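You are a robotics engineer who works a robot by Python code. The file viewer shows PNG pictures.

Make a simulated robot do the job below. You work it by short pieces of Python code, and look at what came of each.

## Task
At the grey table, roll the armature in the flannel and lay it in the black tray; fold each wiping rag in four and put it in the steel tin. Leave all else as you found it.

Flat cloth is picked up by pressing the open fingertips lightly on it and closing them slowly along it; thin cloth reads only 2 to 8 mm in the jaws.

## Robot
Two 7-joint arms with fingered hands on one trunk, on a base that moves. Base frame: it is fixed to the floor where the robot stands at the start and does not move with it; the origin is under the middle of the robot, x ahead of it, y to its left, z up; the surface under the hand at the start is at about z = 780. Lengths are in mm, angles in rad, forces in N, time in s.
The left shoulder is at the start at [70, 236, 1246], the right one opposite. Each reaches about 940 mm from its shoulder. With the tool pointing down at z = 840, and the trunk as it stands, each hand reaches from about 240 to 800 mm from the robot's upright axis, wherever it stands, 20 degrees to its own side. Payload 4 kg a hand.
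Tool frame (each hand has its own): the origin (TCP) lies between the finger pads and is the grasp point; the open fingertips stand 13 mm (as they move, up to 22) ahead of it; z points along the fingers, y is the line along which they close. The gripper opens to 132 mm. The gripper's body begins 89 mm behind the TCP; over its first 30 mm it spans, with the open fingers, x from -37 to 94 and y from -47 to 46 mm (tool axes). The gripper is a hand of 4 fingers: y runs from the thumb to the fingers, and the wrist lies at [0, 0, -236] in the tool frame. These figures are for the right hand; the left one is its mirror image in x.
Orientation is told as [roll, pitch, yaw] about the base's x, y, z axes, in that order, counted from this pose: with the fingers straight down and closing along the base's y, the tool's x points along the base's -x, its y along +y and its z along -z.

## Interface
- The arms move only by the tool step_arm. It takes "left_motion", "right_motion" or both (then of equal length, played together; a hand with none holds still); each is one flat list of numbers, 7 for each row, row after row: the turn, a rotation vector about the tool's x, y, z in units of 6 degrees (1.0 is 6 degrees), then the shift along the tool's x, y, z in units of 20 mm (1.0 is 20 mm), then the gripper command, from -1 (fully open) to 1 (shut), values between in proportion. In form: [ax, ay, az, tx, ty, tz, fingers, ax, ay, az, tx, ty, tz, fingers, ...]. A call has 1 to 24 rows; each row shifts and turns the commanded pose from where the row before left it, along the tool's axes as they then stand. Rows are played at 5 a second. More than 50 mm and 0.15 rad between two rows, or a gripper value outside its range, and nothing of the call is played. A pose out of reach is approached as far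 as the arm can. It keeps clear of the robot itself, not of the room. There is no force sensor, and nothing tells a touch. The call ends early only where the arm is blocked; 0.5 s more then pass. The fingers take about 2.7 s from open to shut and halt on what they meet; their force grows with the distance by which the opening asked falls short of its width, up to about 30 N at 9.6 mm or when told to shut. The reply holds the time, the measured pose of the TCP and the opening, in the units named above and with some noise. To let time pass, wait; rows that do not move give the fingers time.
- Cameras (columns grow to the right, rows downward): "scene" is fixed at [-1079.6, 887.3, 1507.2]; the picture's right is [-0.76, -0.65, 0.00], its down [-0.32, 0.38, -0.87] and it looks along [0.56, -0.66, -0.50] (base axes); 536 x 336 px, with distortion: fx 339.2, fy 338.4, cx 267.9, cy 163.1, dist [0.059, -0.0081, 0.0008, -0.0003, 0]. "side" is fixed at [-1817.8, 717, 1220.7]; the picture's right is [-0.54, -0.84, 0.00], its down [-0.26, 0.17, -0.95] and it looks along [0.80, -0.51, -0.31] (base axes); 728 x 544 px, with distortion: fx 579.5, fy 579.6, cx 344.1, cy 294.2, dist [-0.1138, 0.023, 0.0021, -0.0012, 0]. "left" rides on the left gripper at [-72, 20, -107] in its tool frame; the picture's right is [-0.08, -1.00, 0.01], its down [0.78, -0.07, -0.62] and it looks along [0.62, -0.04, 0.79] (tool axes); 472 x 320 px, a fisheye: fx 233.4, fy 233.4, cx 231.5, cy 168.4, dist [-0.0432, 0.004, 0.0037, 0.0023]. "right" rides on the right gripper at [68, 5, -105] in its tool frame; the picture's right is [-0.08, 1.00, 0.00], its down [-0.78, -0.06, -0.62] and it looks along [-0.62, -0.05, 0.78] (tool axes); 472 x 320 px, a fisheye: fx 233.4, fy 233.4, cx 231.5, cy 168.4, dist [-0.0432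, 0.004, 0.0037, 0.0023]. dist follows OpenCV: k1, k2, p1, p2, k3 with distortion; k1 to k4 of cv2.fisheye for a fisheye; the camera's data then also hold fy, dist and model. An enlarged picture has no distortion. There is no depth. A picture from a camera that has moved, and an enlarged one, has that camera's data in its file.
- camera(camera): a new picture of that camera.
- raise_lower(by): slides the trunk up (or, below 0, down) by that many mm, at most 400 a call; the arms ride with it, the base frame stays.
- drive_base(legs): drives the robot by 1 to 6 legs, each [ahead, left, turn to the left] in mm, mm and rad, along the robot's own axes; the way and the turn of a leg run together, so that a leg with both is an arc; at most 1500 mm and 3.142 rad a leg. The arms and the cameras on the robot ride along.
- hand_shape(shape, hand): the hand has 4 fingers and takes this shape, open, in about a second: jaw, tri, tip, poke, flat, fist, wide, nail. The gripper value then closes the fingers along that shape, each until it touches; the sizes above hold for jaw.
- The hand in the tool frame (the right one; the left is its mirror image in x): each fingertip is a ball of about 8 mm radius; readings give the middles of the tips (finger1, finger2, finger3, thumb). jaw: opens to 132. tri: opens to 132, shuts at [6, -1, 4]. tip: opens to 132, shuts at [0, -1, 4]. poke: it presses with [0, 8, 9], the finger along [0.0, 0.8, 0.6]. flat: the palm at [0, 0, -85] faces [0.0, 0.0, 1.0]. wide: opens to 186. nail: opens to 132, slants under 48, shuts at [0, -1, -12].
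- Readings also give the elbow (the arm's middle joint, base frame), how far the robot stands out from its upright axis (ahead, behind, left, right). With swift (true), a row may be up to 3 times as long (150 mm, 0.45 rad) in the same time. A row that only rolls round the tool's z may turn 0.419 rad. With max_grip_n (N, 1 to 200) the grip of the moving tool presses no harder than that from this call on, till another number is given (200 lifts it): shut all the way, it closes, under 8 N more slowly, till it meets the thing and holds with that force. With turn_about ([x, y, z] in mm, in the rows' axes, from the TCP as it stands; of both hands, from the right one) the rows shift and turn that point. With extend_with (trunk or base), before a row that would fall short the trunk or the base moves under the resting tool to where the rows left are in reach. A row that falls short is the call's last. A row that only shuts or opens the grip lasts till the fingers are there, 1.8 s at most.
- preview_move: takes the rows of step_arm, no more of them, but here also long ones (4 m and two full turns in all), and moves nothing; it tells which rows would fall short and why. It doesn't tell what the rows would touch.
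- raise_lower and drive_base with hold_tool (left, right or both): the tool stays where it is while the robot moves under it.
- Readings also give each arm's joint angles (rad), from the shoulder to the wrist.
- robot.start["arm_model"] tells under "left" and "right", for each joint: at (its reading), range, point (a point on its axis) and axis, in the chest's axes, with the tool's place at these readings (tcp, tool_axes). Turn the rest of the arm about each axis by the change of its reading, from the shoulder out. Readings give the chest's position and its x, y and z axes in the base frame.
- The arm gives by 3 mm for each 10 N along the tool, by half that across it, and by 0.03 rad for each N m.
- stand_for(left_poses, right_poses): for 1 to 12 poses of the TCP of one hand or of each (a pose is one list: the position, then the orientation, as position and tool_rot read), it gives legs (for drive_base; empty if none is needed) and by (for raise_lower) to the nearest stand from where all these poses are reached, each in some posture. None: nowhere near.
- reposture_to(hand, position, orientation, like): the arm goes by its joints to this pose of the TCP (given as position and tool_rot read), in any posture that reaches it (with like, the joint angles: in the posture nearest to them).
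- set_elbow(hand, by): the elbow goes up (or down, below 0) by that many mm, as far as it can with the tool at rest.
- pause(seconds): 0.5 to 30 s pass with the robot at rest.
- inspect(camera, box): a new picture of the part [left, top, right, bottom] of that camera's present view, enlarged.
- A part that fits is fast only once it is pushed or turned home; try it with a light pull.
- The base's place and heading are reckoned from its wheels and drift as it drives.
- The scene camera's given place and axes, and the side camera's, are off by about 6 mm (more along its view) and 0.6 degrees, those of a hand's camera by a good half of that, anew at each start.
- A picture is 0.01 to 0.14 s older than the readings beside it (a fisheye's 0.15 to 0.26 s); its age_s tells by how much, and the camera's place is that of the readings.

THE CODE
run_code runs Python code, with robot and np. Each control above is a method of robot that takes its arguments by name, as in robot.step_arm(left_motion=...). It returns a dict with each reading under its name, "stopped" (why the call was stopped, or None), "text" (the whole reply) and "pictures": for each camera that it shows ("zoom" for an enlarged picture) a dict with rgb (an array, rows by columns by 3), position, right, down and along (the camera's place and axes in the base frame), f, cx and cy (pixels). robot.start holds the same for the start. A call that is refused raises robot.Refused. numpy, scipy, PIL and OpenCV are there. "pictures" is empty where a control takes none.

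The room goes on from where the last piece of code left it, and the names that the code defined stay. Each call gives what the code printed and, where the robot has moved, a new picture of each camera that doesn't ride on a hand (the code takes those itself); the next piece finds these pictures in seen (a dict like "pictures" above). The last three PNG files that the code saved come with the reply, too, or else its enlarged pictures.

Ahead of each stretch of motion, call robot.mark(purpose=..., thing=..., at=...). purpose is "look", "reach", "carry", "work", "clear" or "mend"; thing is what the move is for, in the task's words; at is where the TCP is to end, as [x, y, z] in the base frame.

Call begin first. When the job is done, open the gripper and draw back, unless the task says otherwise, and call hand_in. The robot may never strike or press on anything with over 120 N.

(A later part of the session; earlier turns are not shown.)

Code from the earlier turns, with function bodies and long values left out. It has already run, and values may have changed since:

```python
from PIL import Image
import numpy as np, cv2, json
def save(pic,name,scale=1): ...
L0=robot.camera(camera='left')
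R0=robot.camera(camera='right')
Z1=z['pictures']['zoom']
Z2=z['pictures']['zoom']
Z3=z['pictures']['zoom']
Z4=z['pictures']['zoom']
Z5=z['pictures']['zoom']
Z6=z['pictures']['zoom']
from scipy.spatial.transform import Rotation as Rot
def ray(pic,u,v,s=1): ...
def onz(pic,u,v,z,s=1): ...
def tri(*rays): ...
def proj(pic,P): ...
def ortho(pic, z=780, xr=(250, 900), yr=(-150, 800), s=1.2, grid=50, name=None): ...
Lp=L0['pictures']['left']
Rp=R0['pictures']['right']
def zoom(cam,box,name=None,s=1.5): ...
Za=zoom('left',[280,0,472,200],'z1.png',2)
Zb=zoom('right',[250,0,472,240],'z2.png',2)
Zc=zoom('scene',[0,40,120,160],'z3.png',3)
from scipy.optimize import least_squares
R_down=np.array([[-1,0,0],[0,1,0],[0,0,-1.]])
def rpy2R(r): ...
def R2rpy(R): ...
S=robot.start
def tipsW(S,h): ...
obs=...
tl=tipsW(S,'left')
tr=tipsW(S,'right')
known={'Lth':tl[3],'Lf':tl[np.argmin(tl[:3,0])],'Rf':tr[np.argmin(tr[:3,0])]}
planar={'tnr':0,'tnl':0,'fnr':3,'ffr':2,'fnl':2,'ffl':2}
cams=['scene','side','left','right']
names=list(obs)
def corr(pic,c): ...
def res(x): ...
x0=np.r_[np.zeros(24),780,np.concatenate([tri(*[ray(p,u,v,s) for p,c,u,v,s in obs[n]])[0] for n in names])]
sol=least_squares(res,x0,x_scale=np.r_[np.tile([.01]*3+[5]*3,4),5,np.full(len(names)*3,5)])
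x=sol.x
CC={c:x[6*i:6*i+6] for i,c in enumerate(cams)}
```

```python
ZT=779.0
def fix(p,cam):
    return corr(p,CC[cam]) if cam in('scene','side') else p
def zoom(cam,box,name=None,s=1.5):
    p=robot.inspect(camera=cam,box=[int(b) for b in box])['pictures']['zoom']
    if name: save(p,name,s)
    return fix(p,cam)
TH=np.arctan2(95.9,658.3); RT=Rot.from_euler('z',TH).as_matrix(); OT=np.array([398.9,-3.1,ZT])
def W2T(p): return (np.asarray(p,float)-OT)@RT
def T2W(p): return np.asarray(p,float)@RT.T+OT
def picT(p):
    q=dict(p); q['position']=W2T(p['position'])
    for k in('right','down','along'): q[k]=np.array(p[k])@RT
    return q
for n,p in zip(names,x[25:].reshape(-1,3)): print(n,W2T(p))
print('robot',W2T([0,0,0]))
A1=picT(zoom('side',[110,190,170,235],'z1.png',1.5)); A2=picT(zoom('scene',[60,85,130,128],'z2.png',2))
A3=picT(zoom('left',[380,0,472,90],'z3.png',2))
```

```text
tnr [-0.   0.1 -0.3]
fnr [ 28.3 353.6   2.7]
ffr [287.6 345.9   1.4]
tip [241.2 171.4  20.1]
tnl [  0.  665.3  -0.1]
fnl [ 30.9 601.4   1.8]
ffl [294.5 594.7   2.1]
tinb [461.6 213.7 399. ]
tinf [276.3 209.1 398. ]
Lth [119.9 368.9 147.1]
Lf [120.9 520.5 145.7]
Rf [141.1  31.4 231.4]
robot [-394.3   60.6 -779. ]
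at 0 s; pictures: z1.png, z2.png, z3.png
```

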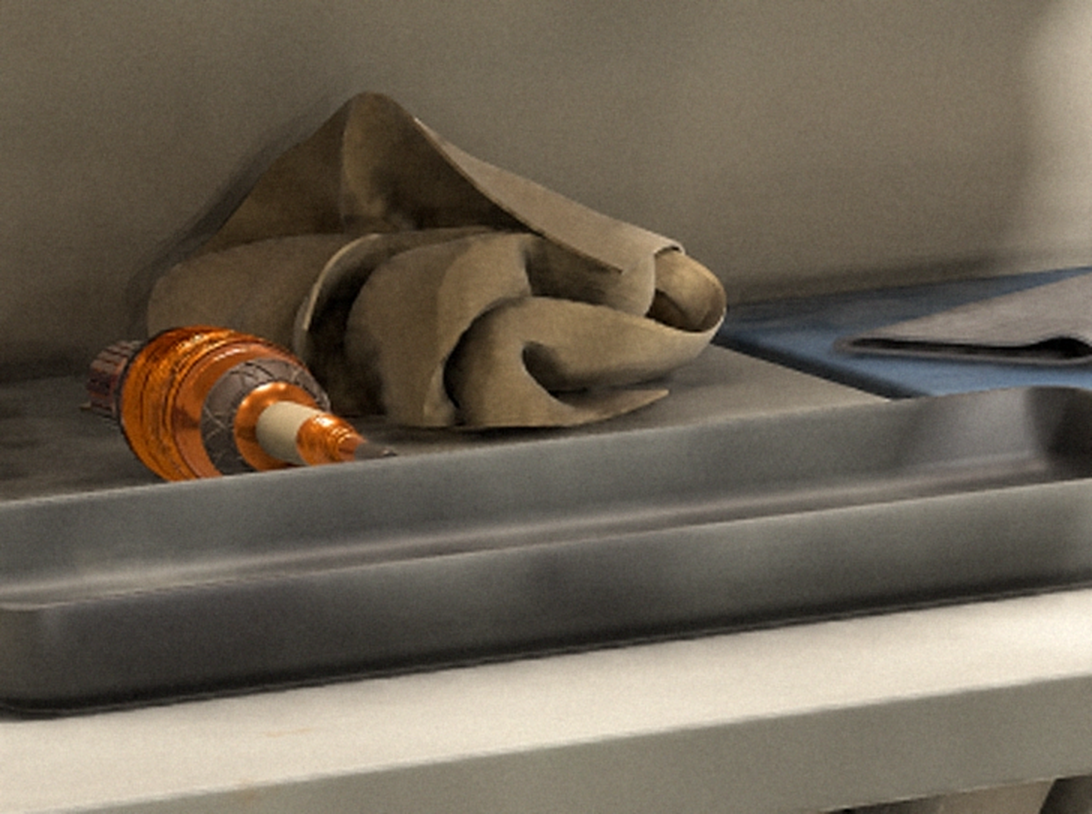

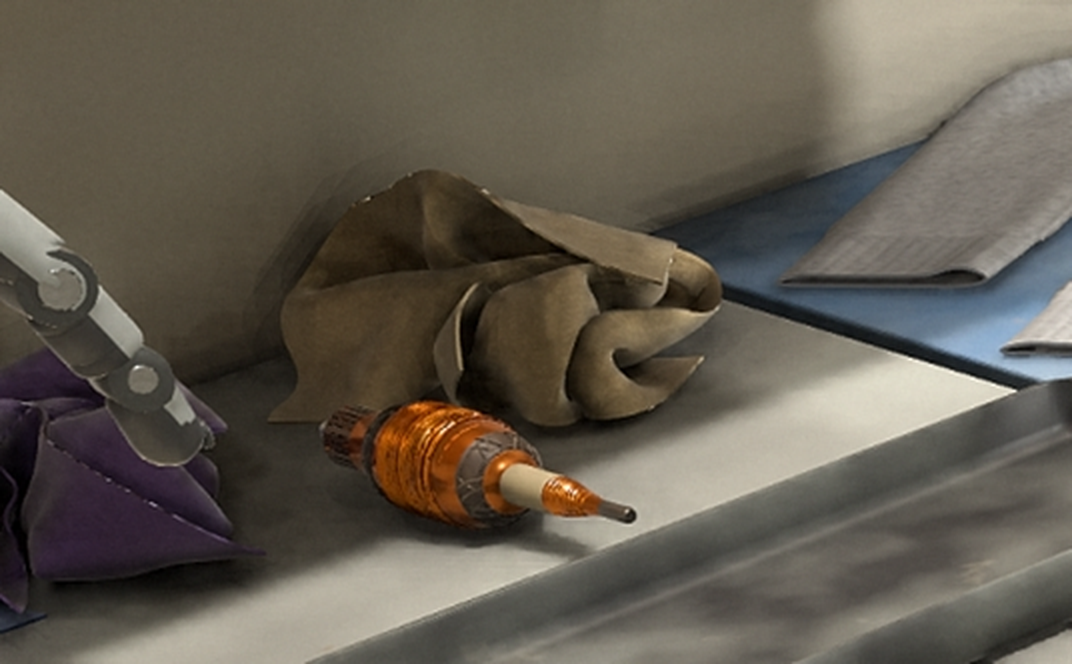

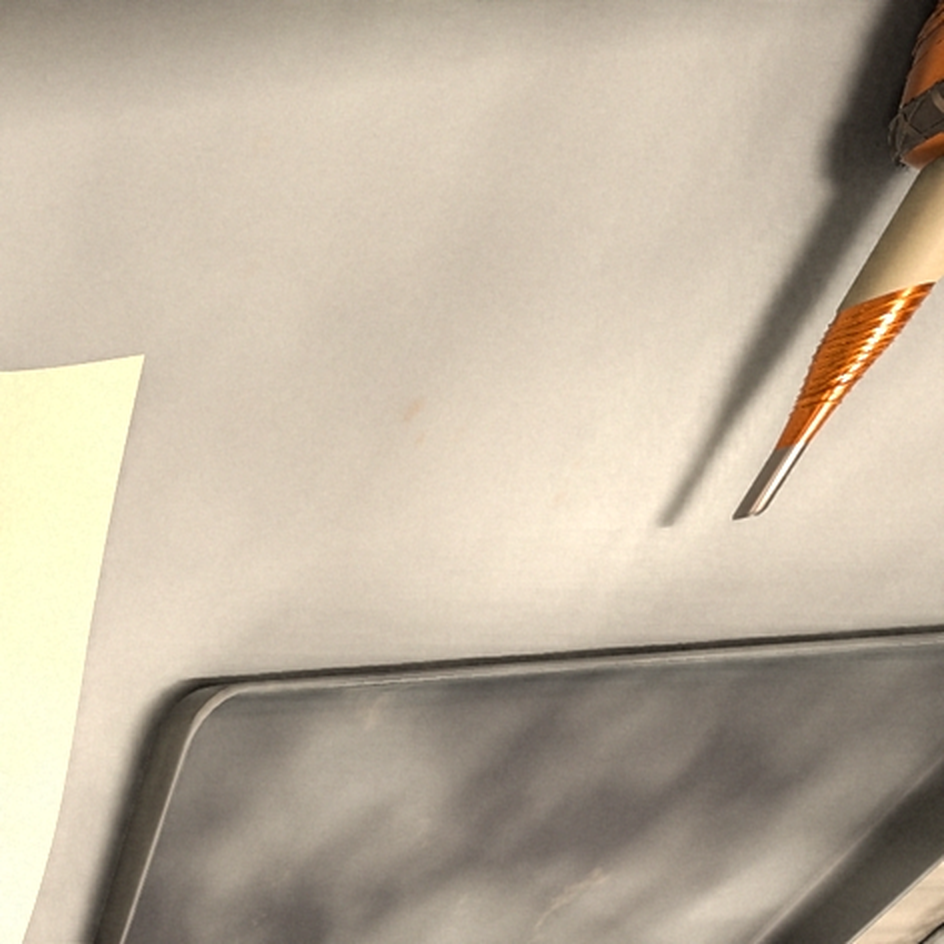

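```python
F=lambda p,c: picT(corr(p,CC[c]))
tip=tri(ray(A1,393,455,1.5),ray(A2,629,516,2),ray(F(A3 if False else Za,'left'),801,374,2)); print('tip',tip)
print('beige start',tri(ray(A1,278,430,1.5),ray(A2,516,484,2)))
print('beige end',tri(ray(A1,322,440,1.5),ray(A2,562,497,2)))
print('comm',tri(ray(A1,112,378,1.5),ray(A2,342,436,2)))
print('body',tri(ray(A1,200,405,1.5),ray(A2,425,460,2)))
for (u,v) in [(629,516),(516,484),(490,480),(425,460),(342,436),(325,431)]: print(onz(A2,u,v,21,2))
print('A2 mm/px',np.linalg.norm(A2['position']-[330,180,20])/A2['f']/2, 'A1',np.linalg.norm(A1['position']-[330,180,20])/A1['f']/1.5)
print('tan corners',tri(ray(A1,683,245,1.5),ray(A2,677,241,2)),tri(ray(A1,668,391,1.5),ray(A2,705,356,2)),tri(ray(A1,372,93,1.5),ray(A2,432,170,2)))
print('wall', onz(A2,200,382,0,2),onz(A1,0,386,0,1.5))
z4=F(Z4,'side'); z6=F(Z6,'scene'); zc=F(Zc,'scene')
print('tin bottom',tri(ray(z4,932,414,1.5),ray(z6,419,287,2)))
def onu(p,u,v,U,s):
    o,d=ray(p,u,v,s); return o+d*(U-o[0])/d[0]
for U in (250,260,270):
    print(U,'shelf top edge',onu(z4,700,427,U,1.5),onu(z6,500,275,U,2),'bottom',onu(z4,700,461,U,1.5),onu(z6,500,294,U,2))
print('tin left', onz(z4,170,323,398,1.5), onu(z4,170,323,272,1.5), onu(z4,57,317,462,1.5),onu(z4,160,430,277,1.5))
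zb=F(Zb,'right'); za=F(Za,'left')
print('tray', [onz(zb,u,v,25,2) for u,v in [(268,462),(282,627),(760,325),(650,553)]])
print('tray rim',tri(ray(zb,757,327,2),ray(za,333,755,2)),tri(ray(zb,650,550,2),ray(za,410,497,2)))
ortho(zb,z=0,xr=(-50,520),yr=(-100,800),name='a.png'); ortho(F(Z3,'scene'),z=0,xr=(-50,520),yr=(-100,800),name='b.png');
```

```text
tip (array([241.3, 171.8,  20. ]), [1.0, 0.6, 0.5])
beige start (array([296.8, 176.5,  19.7]), [0.5, 0.5])
beige end (array([273.5, 175.1,  20.1]), [0.2, 0.2])
comm (array([377.7, 186.2,  22.4]), [0.3, 0.3])
body (array([343.8, 178.3,  19. ]), [0.3, 0.3])
[239.2 173.7  21. ]
[294.5 177.4  21. ]
[304.9 180.   21. ]
[338.7 181.3  21. ]
[381.5 183.9  21. ]
[390.5 184.4  21. ]
A2 mm/px 0.3839756172467636 A1 0.2602528249485239
tan corners (array([414.9,  26.2,  34.1]), [0.7, 0.7]) (array([381. ,  47.4,   3.6]), [0.8, 0.8]) (array([450.2,  88.7,  73.9]), [0.2, 0.2])
wall [521.6 154.3   0. ] [514.3 167.9   0. ]
tin bottom (array([285. , 207. , 350.5]), [0.7, 0.7])
250 shelf top edge [250.  331.7 348.7] [250.  156.1 354.4] bottom [250.  333.9 332.7] [250.  160.4 339.6]
260 shelf top edge [260.  328.7 348.3] [260.  150.1 352. ] bottom [260.  330.9 332.2] [260.  154.5 337.2]
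270 shelf top edge [270.  325.7 347.9] [270.  144.2 349.7] bottom [270.  327.9 331.7] [270.  148.6 334.7]
tin left [360.5 533.4 398. ] [272.  551.4 399.6] [462.  561.6 399.5] [277.  562.1 352.2]
tray [array([88.9, 16.9, 25. ]), array([209.6,  17.1,  25. ]), array([ 90. , 310.1,  25. ]), array([214.6, 313.1,  25. ])]
tray rim (array([ 90.2, 310.6,  23.6]), [0.4, 0.4]) (array([213.6, 313.4,  23.6]), [0.9, 0.9])
at 0 s; pictures: a.png, b.png
```

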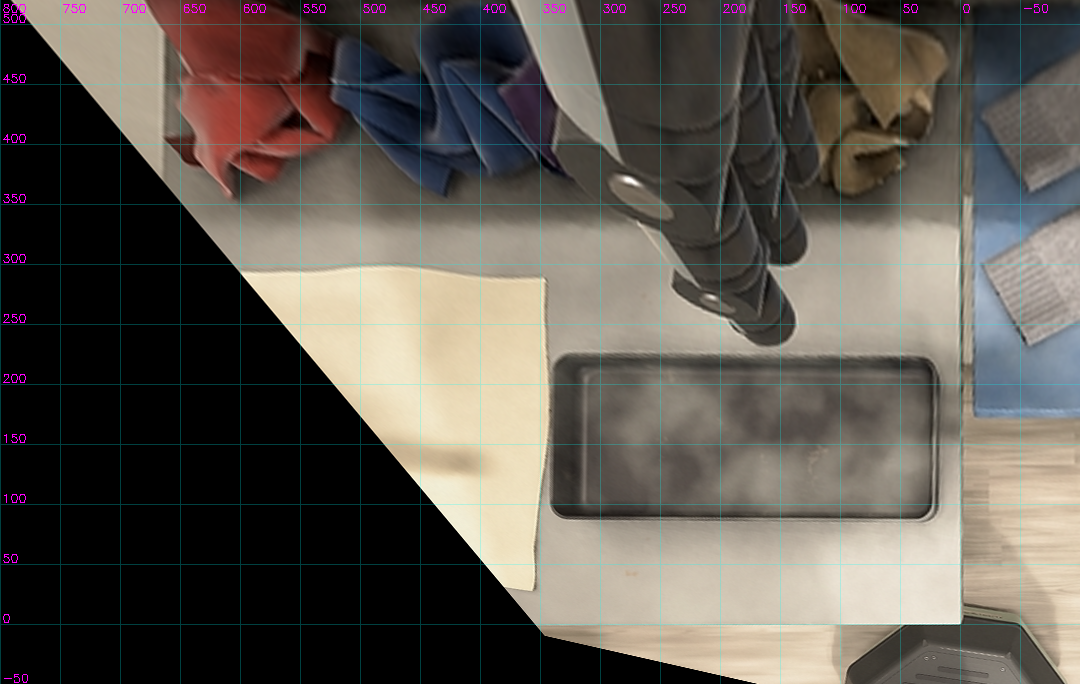

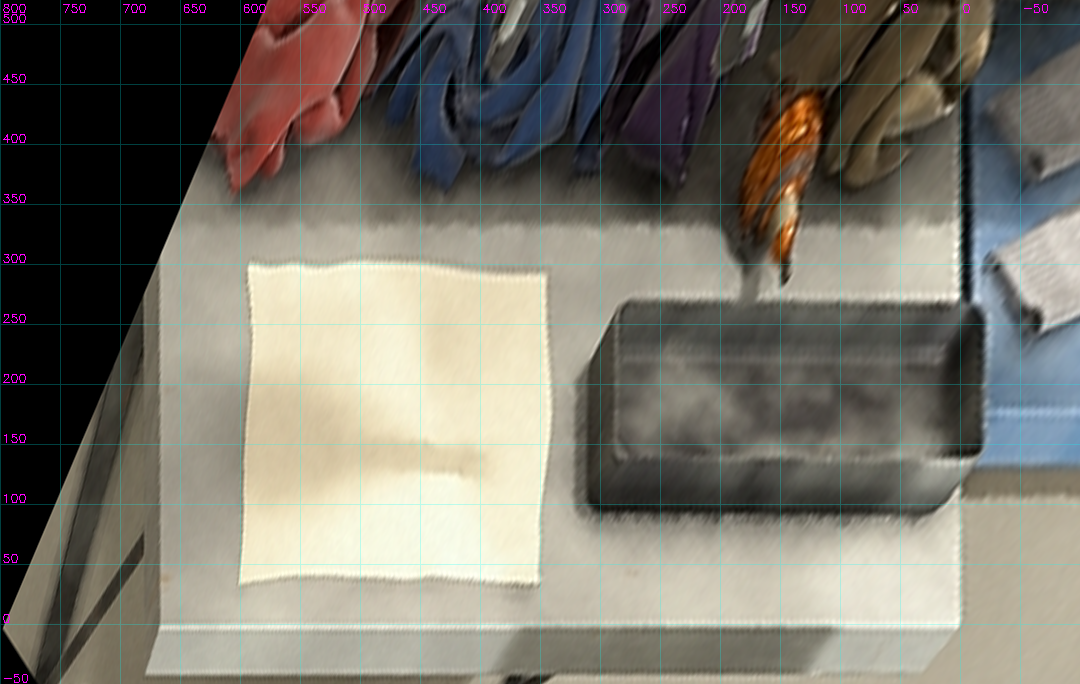

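```python
AM=robot.start['arm_model']
def fk(h,q):
    m=AM[h]; R=np.eye(3); t=np.zeros(3); pts=[]; axs=[]
    for i in range(7):
        p=np.array(m['point'][i]); a=np.array(m['axis'][i]); a=a/np.linalg.norm(a)
        pts.append(R@p+t); axs.append(R@a)
        Ri=Rot.from_rotvec(a*(q[i]-m['at'][i])).as_matrix()
        t=R@(p-Ri@p)+t; R=R@Ri
    Rt=np.array(m['tool_axes']).T
    return R@np.array(m['tcp'])+t, R@Rt, np.array(pts), np.array(axs)
def ik(h,p,R,q0,it=60,qn=None):
    q=np.array(q0,float); lo,hi=np.array(AM[h]['range']).T
    for k in range(it):
        pp,RR,pts,axs=fk(h,q)
        e=np.r_[(p-pp)/300,Rot.from_matrix(R@RR.T).as_rotvec()]
        if np.linalg.norm(e)<1e-3: break
        J=np.vstack([np.cross(axs,pp-pts).T/300,axs.T])
        Wt=np.ones(7)
        for rep in range(3):
            Jw=J*Wt; dq=Wt*(Jw.T@np.linalg.solve(Jw@Jw.T+1e-3*np.eye(6),e))
            bad=((q+dq<lo+0.02)&(dq<0))|((q+dq>hi-0.02)&(dq>0))
            if not (bad&(Wt>0.1)).any(): break
            Wt[bad]=0.01
        n=np.abs(dq).max()
        if n>0.3: dq*=0.3/n
        q=np.clip(q+dq,lo+0.02,hi-0.02)
    return q,np.linalg.norm(e)
def Rtool(yaw=0,tilt=0,tdir=0):
    # table frame: down pose turned by yaw (deg), then fingers tipped by tilt toward azimuth tdir
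    a=np.radians(tdir); ax=np.array([np.sin(a),-np.cos(a),0])
    return Rot.from_rotvec(ax*np.radians(tilt)).as_matrix()@Rot.from_euler('z',yaw,degrees=True).as_matrix()@R_down
print(Rtool(0,30)[:,2])
rng=np.random.default_rng(0)
def sols(h,pT,R,chest,n=30):
    lo,hi=np.array(AM[h]['range']).T; out=[]
    for i in range(n):
        q,e=ik(h,np.array(pT)-chest,R,rng.uniform(lo,hi))
        if e<2e-3: out.append(q)
    return out
chest=np.array([-395,400,466.])
np.set_printoptions(precision=2,suppress=True,linewidth=160)
for h,p,R in [('right',(340,180,22),Rtool(180,35)),('right',(340,180,22),Rtool(0,30)),('right',(120,400,10),Rtool(90,0)),('left',(120,550,10),Rtool(0,20))]:
    ss=sols(h,p,R,chest); print(h,p,len(ss))
    for q in sorted(ss,key=lambda q:q[0])[::3]:
        print('  ',q,(fk(h,q)[2][[3,4]]+chest).round().tolist())
r=robot.preview_move(right_motion=[0,0,5,2,0,0,-1]); print(r)
```

```text
[ 0.5  0.  -0.9]
right (340, 180, 22) 13
   [ 0.45  0.05 -0.09  1.35 -0.09 -1.18  1.75] [[-151.0, 148.0, 167.0], [129.0, 167.0, 199.0]]
   [ 0.53  0.26 -0.29  1.32 -0.52 -1.11  2.36] [[-133.0, 82.0, 189.0], [144.0, 130.0, 216.0]]
   [ 0.71  0.46 -0.67  1.28 -0.75 -0.92  2.9 ] [[-101.0, 26.0, 241.0], [165.0, 119.0, 246.0]]
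   [ 1.06  0.6  -1.29  1.27 -0.77 -0.65 -2.89] [[-60.0, -8.0, 325.0], [178.0, 134.0, 274.0]]
   [ 1.37  0.57 -1.84  1.29 -0.67 -0.44 -2.54] [[-29.0, -0.0, 398.0], [179.0, 152.0, 285.0]]
right (340, 180, 22) 15
   [ 0.5  -0.01 -0.04  1.29  0.05 -1.27 -1.58] [[-135.0, 169.0, 177.0], [145.0, 181.0, 209.0]]
   [ 0.85  0.46 -0.78  1.17 -0.92 -0.85 -0.06] [[-74.0, 28.0, 271.0], [193.0, 121.0, 269.0]]
   [ 1.07  0.54 -1.23  1.17 -0.91 -0.62  0.25] [[-49.0, 9.0, 327.0], [199.0, 136.0, 288.0]]
   [ 1.47  0.5  -2.    1.22 -0.71 -0.28  0.72] [[-13.0, 22.0, 423.0], [196.0, 164.0, 299.0]]
   [ 1.58  0.44 -2.21  1.24 -0.62 -0.2   0.86] [[-4.0, 37.0, 450.0], [193.0, 170.0, 299.0]]
right (120, 400, 10) 10
   [ 0.32 -0.26 -0.28  1.5  -0.44 -1.93 -2.37] [[-194.0, 261.0, 160.0], [67.0, 349.0, 219.0]]
   [ 1.42  0.12 -1.82  1.34 -1.28 -0.09 -0.34] [[14.0, 152.0, 406.0], [126.0, 398.0, 325.0]]
   [ 1.46  0.1  -1.89  1.36 -1.23 -0.03 -0.31] [[16.0, 156.0, 420.0], [122.0, 399.0, 325.0]]
   [ 1.78 -0.09 -2.43  1.47 -0.71  0.29  0.02] [[12.0, 214.0, 516.0], [98.0, 399.0, 322.0]]
left (120, 550, 10) 14
   [ 0.03  0.06 -0.23  1.96 -0.18 -1.64  1.99] [[-288.0, 648.0, 121.0], [-26.0, 582.0, 203.0]]
   [ 0.06 -0.08 -0.01  1.92 -0.88 -1.67  2.43] [[-275.0, 606.0, 124.0], [-6.0, 609.0, 207.0]]
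   [ 0.1   0.18 -0.48  1.94  0.57 -1.65  1.51] [[-267.0, 683.0, 127.0], [-32.0, 545.0, 200.0]]
   [ 0.22  0.26 -0.68  1.89  1.12 -1.7   1.17] [[-231.0, 703.0, 140.0], [-25.0, 520.0, 198.0]]
   [ 1.3   0.65 -1.75  1.88 -1.16 -0.63 -2.  ] [[-46.0, 819.0, 385.0], [57.0, 569.0, 306.0]]
{'stopped': None, 'text': 'every row is in reach\nright fingertips at the last pose, as now bent (base frame): [[533.0, 50.0, 1009.0], [553.0, 39.0, 1009.0], [573.0, 27.0, 1009.0], [479.0, -90.0, 1010.0]]', 'every row is in reach': '', 'right fingertips at the last pose, as now bent (base frame)': [[533.0, 50.0, 1009.0], [553.0, 39.0, 1009.0], [573.0, 27.0, 1009.0], [479.0, -90.0, 1010.0]], 'pictures': {}}
at 0 s; pictures: scene, side
```

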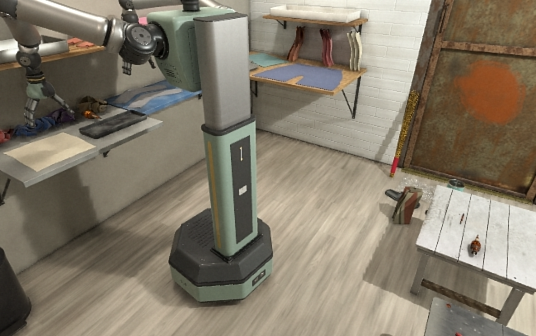

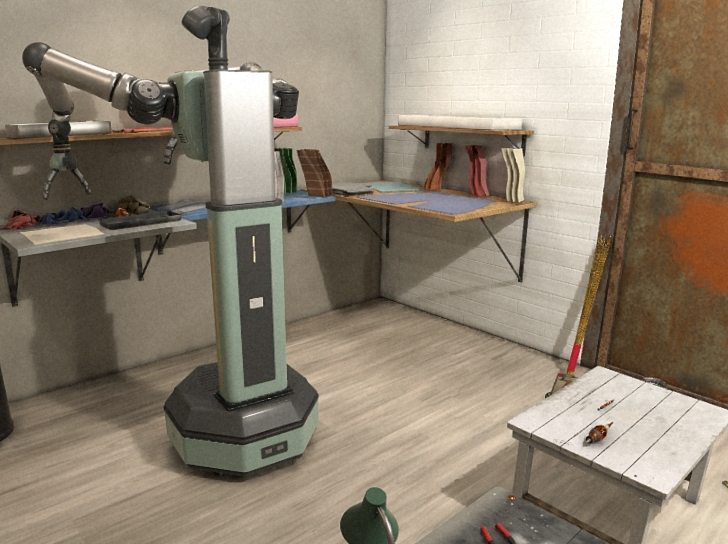

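```python
B1=picT(zoom('left',[0,0,180,200],'z1.png',2)); B2=picT(zoom('left',[0,140,160,320],'z2.png',2)); B3=picT(zoom('scene',[0,150,200,336],'z3.png',1.5))
print(onz(B3,60*1.5,230*1.5,-779,1.5))
sc=picT(fix(robot.start['pictures']['scene'],'scene'))
for uv in [(33,308),(15,335),(172,290),(240,303),(272,280)]: print(uv,onz(sc,*uv,-779))
```

```text
[ 483.39  716.88 -779.  ]
(33, 308) [ 237.79  758.8  -779.  ]
(15, 335) [ 161.85  873.01 -779.  ]
(172, 290) [-264.38  334.1  -779.  ]
(240, 303) [-614.17  209.04 -779.  ]
(272, 280) [-676.81    1.01 -779.  ]
at 0 s; pictures: z1.png, z2.png, z3.png
```

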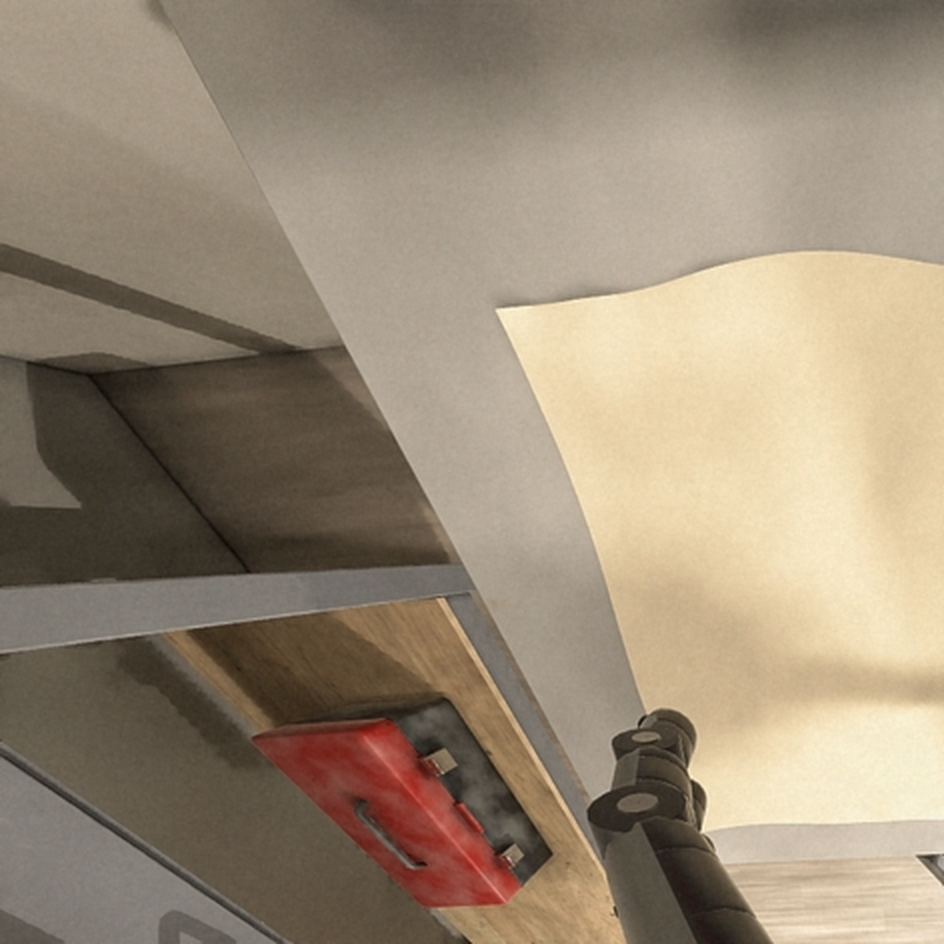

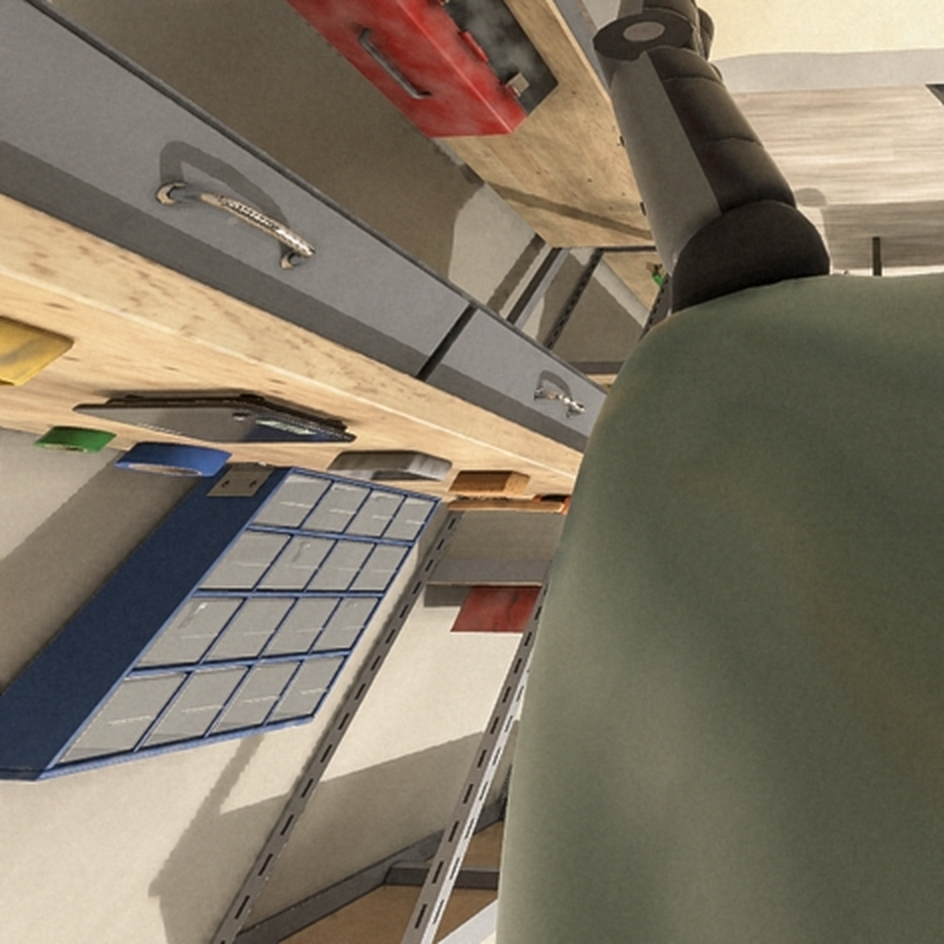

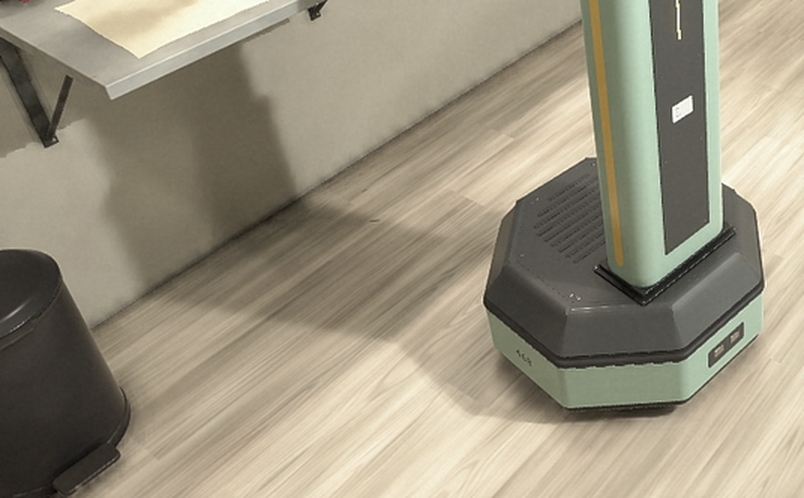

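```python
print('wall corner floor',onz(B1,92,373,-779,2),'wall base',onz(B1,340,348,-779,2))
for z in (-779,-650,-600): print(z,'leg/shelf',onz(B1,470,595,z,2),onz(B1,445,598,z,2))
for z in (60,100,140): print(z,'top edge',onz(B2,0,228,z,2),onz(B2,400,400,z,2), 'far',onz(B2,60,432,z,2))
```

```text
wall corner floor [ 530.02 1763.37 -779.  ] wall base [ 523.02 1306.08 -779.  ]
-779 leg/shelf [ 173.59 1321.24 -779.  ] [ 172.23 1381.36 -779.  ]
-650 leg/shelf [ 177.76 1213.19 -650.  ] [ 176.56 1265.84 -650.  ]
-600 leg/shelf [ 179.38 1171.31 -600.  ] [ 178.25 1221.07 -600.  ]
60 top edge [ -72.4  1280.61   60.  ] [-612.73 1332.71   60.  ] far [-837.44 2340.48   60.  ]
100 top edge [ -16.48 1114.68  100.  ] [-448.75 1156.36  100.  ] far [-628.52 1962.58  100.  ]
140 top edge [ 39.43 948.75 140.  ] [-284.77  980.    140.  ] far [-419.59 1584.67  140.  ]
at 0 s; pictures: none, as the robot has not moved
```

```python
robot.mark(purpose='reach',thing='armature',at=T2W([158,376,234]).tolist())
ST=robot.drive_base(legs=[[-31,335,0.151]])
print(ST['text'])
```

```text
time: 3.0
left_position: [337.4, 845.2, 932.3]
left_tool_rot: [0.002, 0.003, 0.14]
left_grip_width: 131.7
left_shape: jaw
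left_fingertips: [[-23.2, 74.2, 5.3], [-0.1, 74.6, 5.0], [23.6, 73.5, 5.3], [0.7, -75.5, 3.9]]
left_joint angles: [-0.665, 2.168, 0.271, 1.869, -0.983, 0.3, -2.477]
left_elbow: [83.1, 871.9, 1386.1]
right_position: [497.8, 384.9, 1013.3]
right_tool_rot: [-0.002, 0.007, 0.147]
right_grip_width: 132.0
right_shape: jaw
right_fingertips: [[23.3, 74.0, 5.0], [0.3, 73.7, 5.0], [-22.5, 73.8, 4.0], [-0.1, -75.2, 3.9]]
right_joint angles: [1.89, 0.18, -1.796, 1.436, -1.45, 0.337, 1.239]
right_elbow: [379.1, 122.2, 1348.0]
trunk travel left (down, up): [-725.0, 215.0]
robot x, y, heading: [-57.1, 327.8, 0.147]
stands out: [610.0, 290.0, 600.0, 340.0]
chest position: [-53.3, 330.5, 1245.5]
chest axes: [[0.9893, 0.1456, -0.0035], [-0.1456, 0.9893, -0.0018], [0.0032, 0.0023, 1.0]]
at 3 s; pictures: scene, side
```

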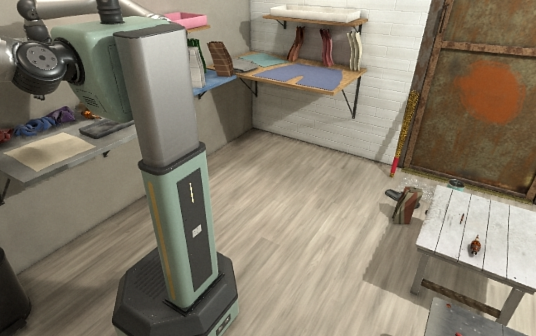

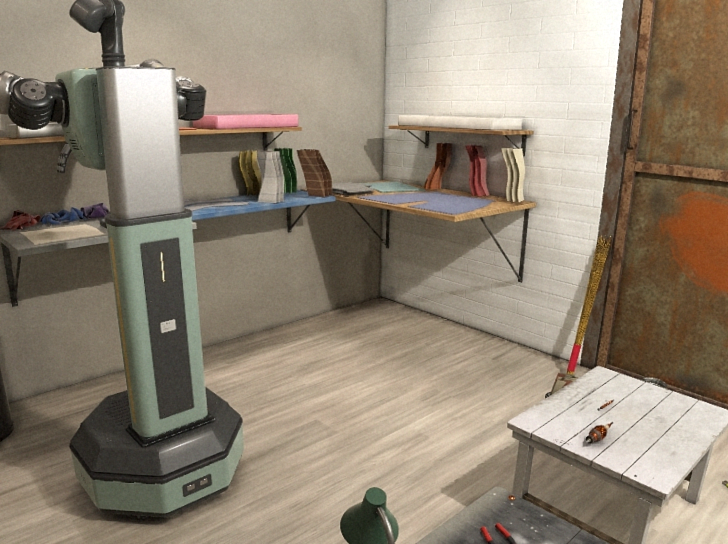

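```python
# hand camera mount corrections, expressed in camera axes
def camM(p): return np.array([p['right'],p['down'],p['along']]).T
HC={}
for c,p in (('left',Lp),('right',Rp)):
    M=camM(p); HC[c]=(M.T@CC[c][:3],M.T@CC[c][3:]*0.5)
DR=np.zeros(4)  # yaw, du, dv, dw : correction of robot-told poses in table axes
def R2T(p):
    q=W2T(p); c=np.array([150,400,0.]); return (q-c)@Rot.from_euler('z',DR[0]).as_matrix().T+c+DR[1:]
def T2R(p):
    c=np.array([150,400,0.]); return T2W((np.asarray(p,float)-DR[1:]-c)@Rot.from_euler('z',DR[0]).as_matrix()+c)
def RR2T(R): return Rot.from_euler('z',DR[0]).as_matrix()@RT.T@R
def fixT(p,cam):
    if cam in('scene','side'): return picT(corr(p,CC[cam]))
    M=camM(p); p=corr(p,np.r_[M@HC[cam][0],M@HC[cam][1]]); q=dict(p); q['position']=R2T(p['position'])
    for k in('right','down','along'): q[k]=RR2T(np.array(p[k]))
    return q
def zoom(cam,box,name=None,s=1.5):
    p=robot.inspect(camera=cam,box=[int(round(b)) for b in box])['pictures']['zoom']
    if name: save(p,name,s)
    return fixT(p,cam)
def shot(cam,name=None,s=2):
    p=robot.camera(camera=cam)['pictures'][cam]
    if name: save(p,name,s)
    return fixT(p,cam)
P1=shot('right','r.png'); P2=zoom('right',[90,0,400,290],'z1.png',2); P3=zoom('left',[260,0,472,220],'z2.png',2)
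```

```text
at 3 s; pictures: r.png, z1.png, z2.png
```

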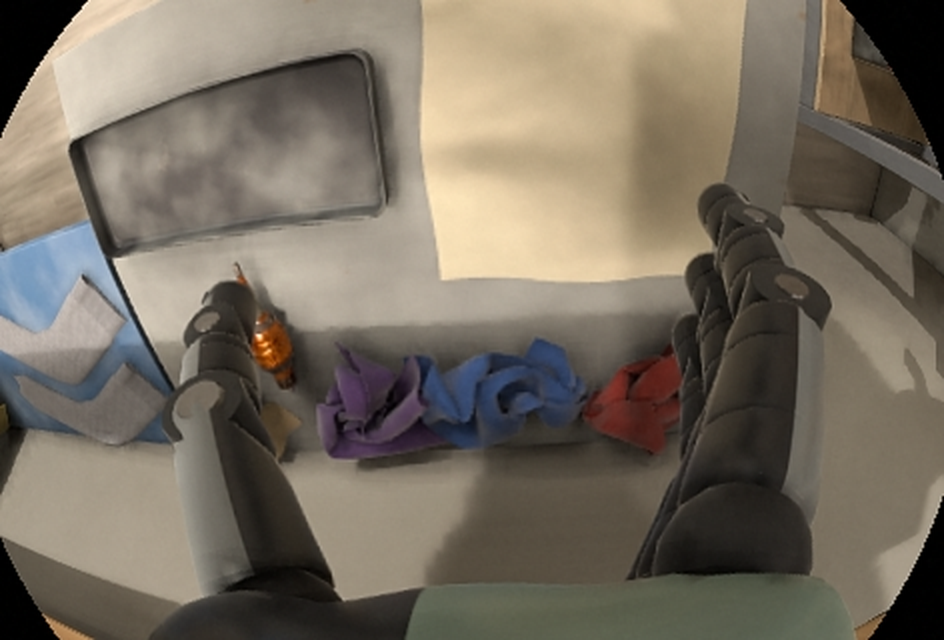

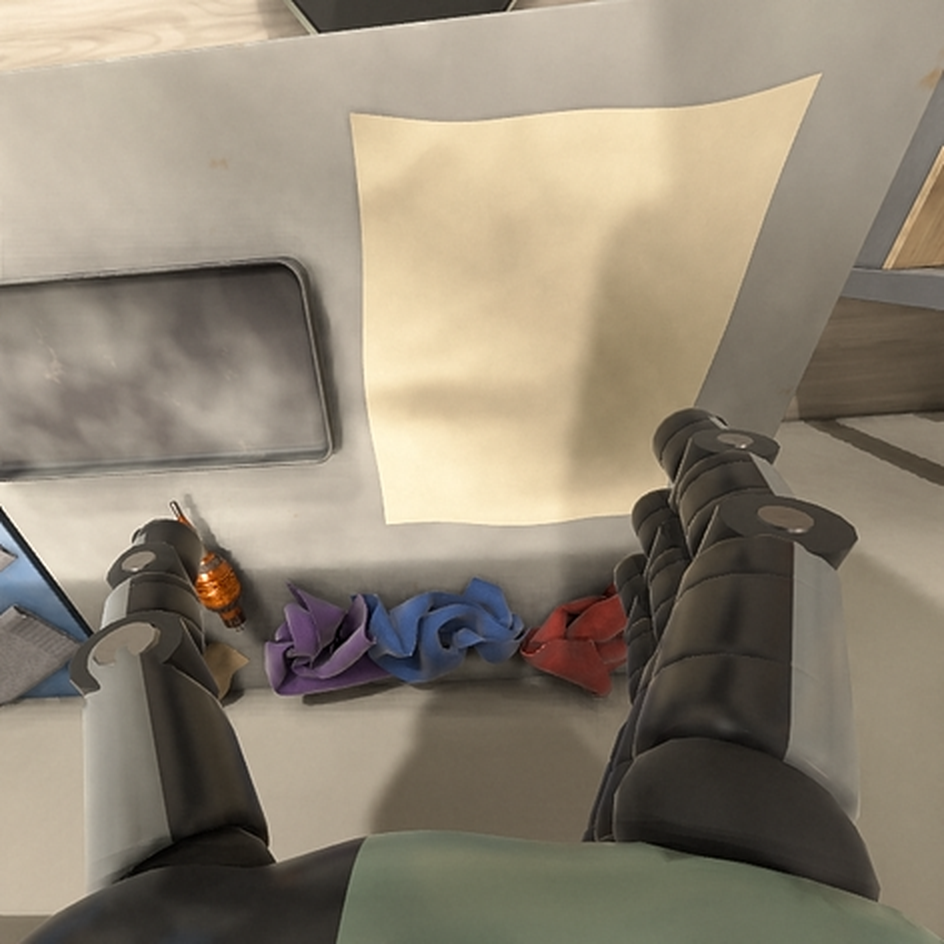

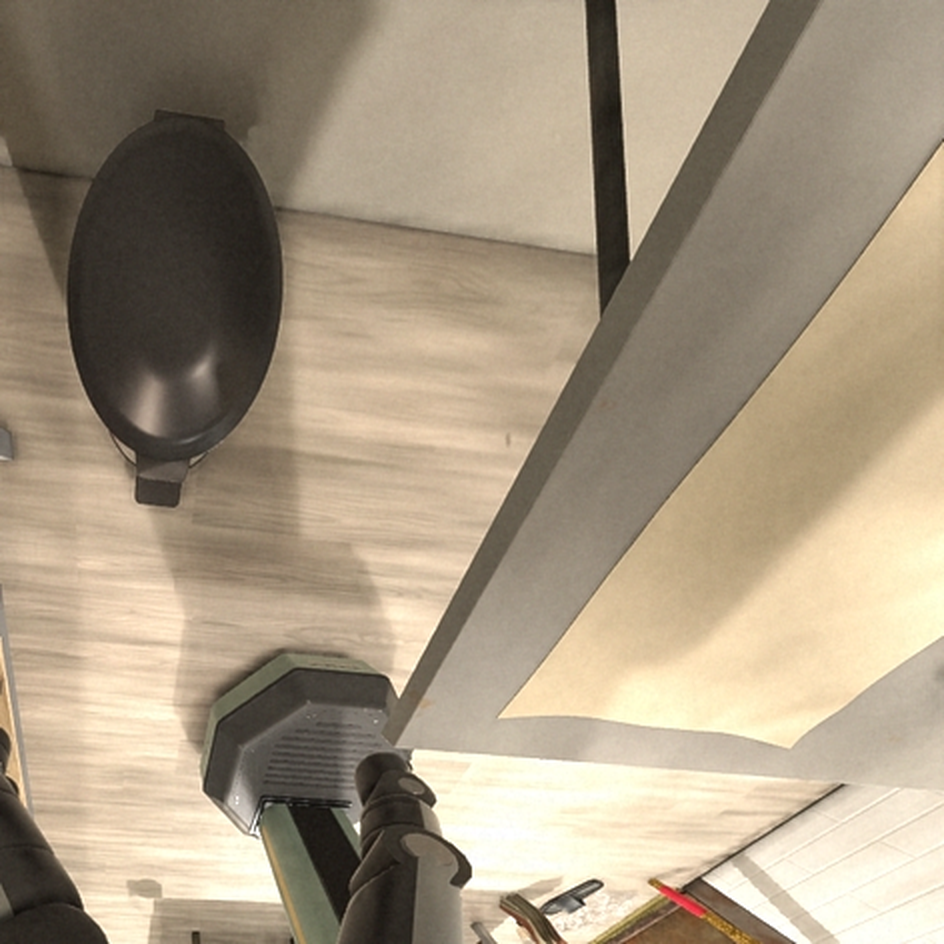

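```python
print('fnr',onz(P2,350,112,2.7,2),onz(P3,789,748,2.7,2),'(28.3,353.6)')
print('fnl',onz(P2,821,73,1.8,2),onz(P3,498,716,1.8,2),'(30.9,601.4)')
print('ffr',onz(P2,385,524,1.4,2),'(287.6,345.9)')
print('tnl',onz(P3,396,747,0,2),'(0,665.3)')
print('tip',onz(P2,173,502,20,2),'(241.2,171.4)')
print('wall',onz(P2,260,689,0,2),onz(P2,560,678,0,2))
P4=zoom('right',[100,120,180,200],'z1.png',2)
P5=zoom('right',[150,150,350,250],'z2.png',3)
```

```text
fnr [ 27.1  347.55   2.7 ] [ 21.99 354.04   2.7 ] (28.3,353.6)
fnl [ 31.63 594.73   1.8 ] [ 29.45 598.22   1.8 ] (30.9,601.4)
ffr [285.42 339.07   1.4 ] (287.6,345.9)
tnl [ -3.79 659.88   0.  ] (0,665.3)
tip [240.21 167.21  20.  ] (241.2,171.4)
wall [513.54 156.43   0.  ] [519.7  530.14   0.  ]
at 3 s; pictures: z1.png, z2.png
```

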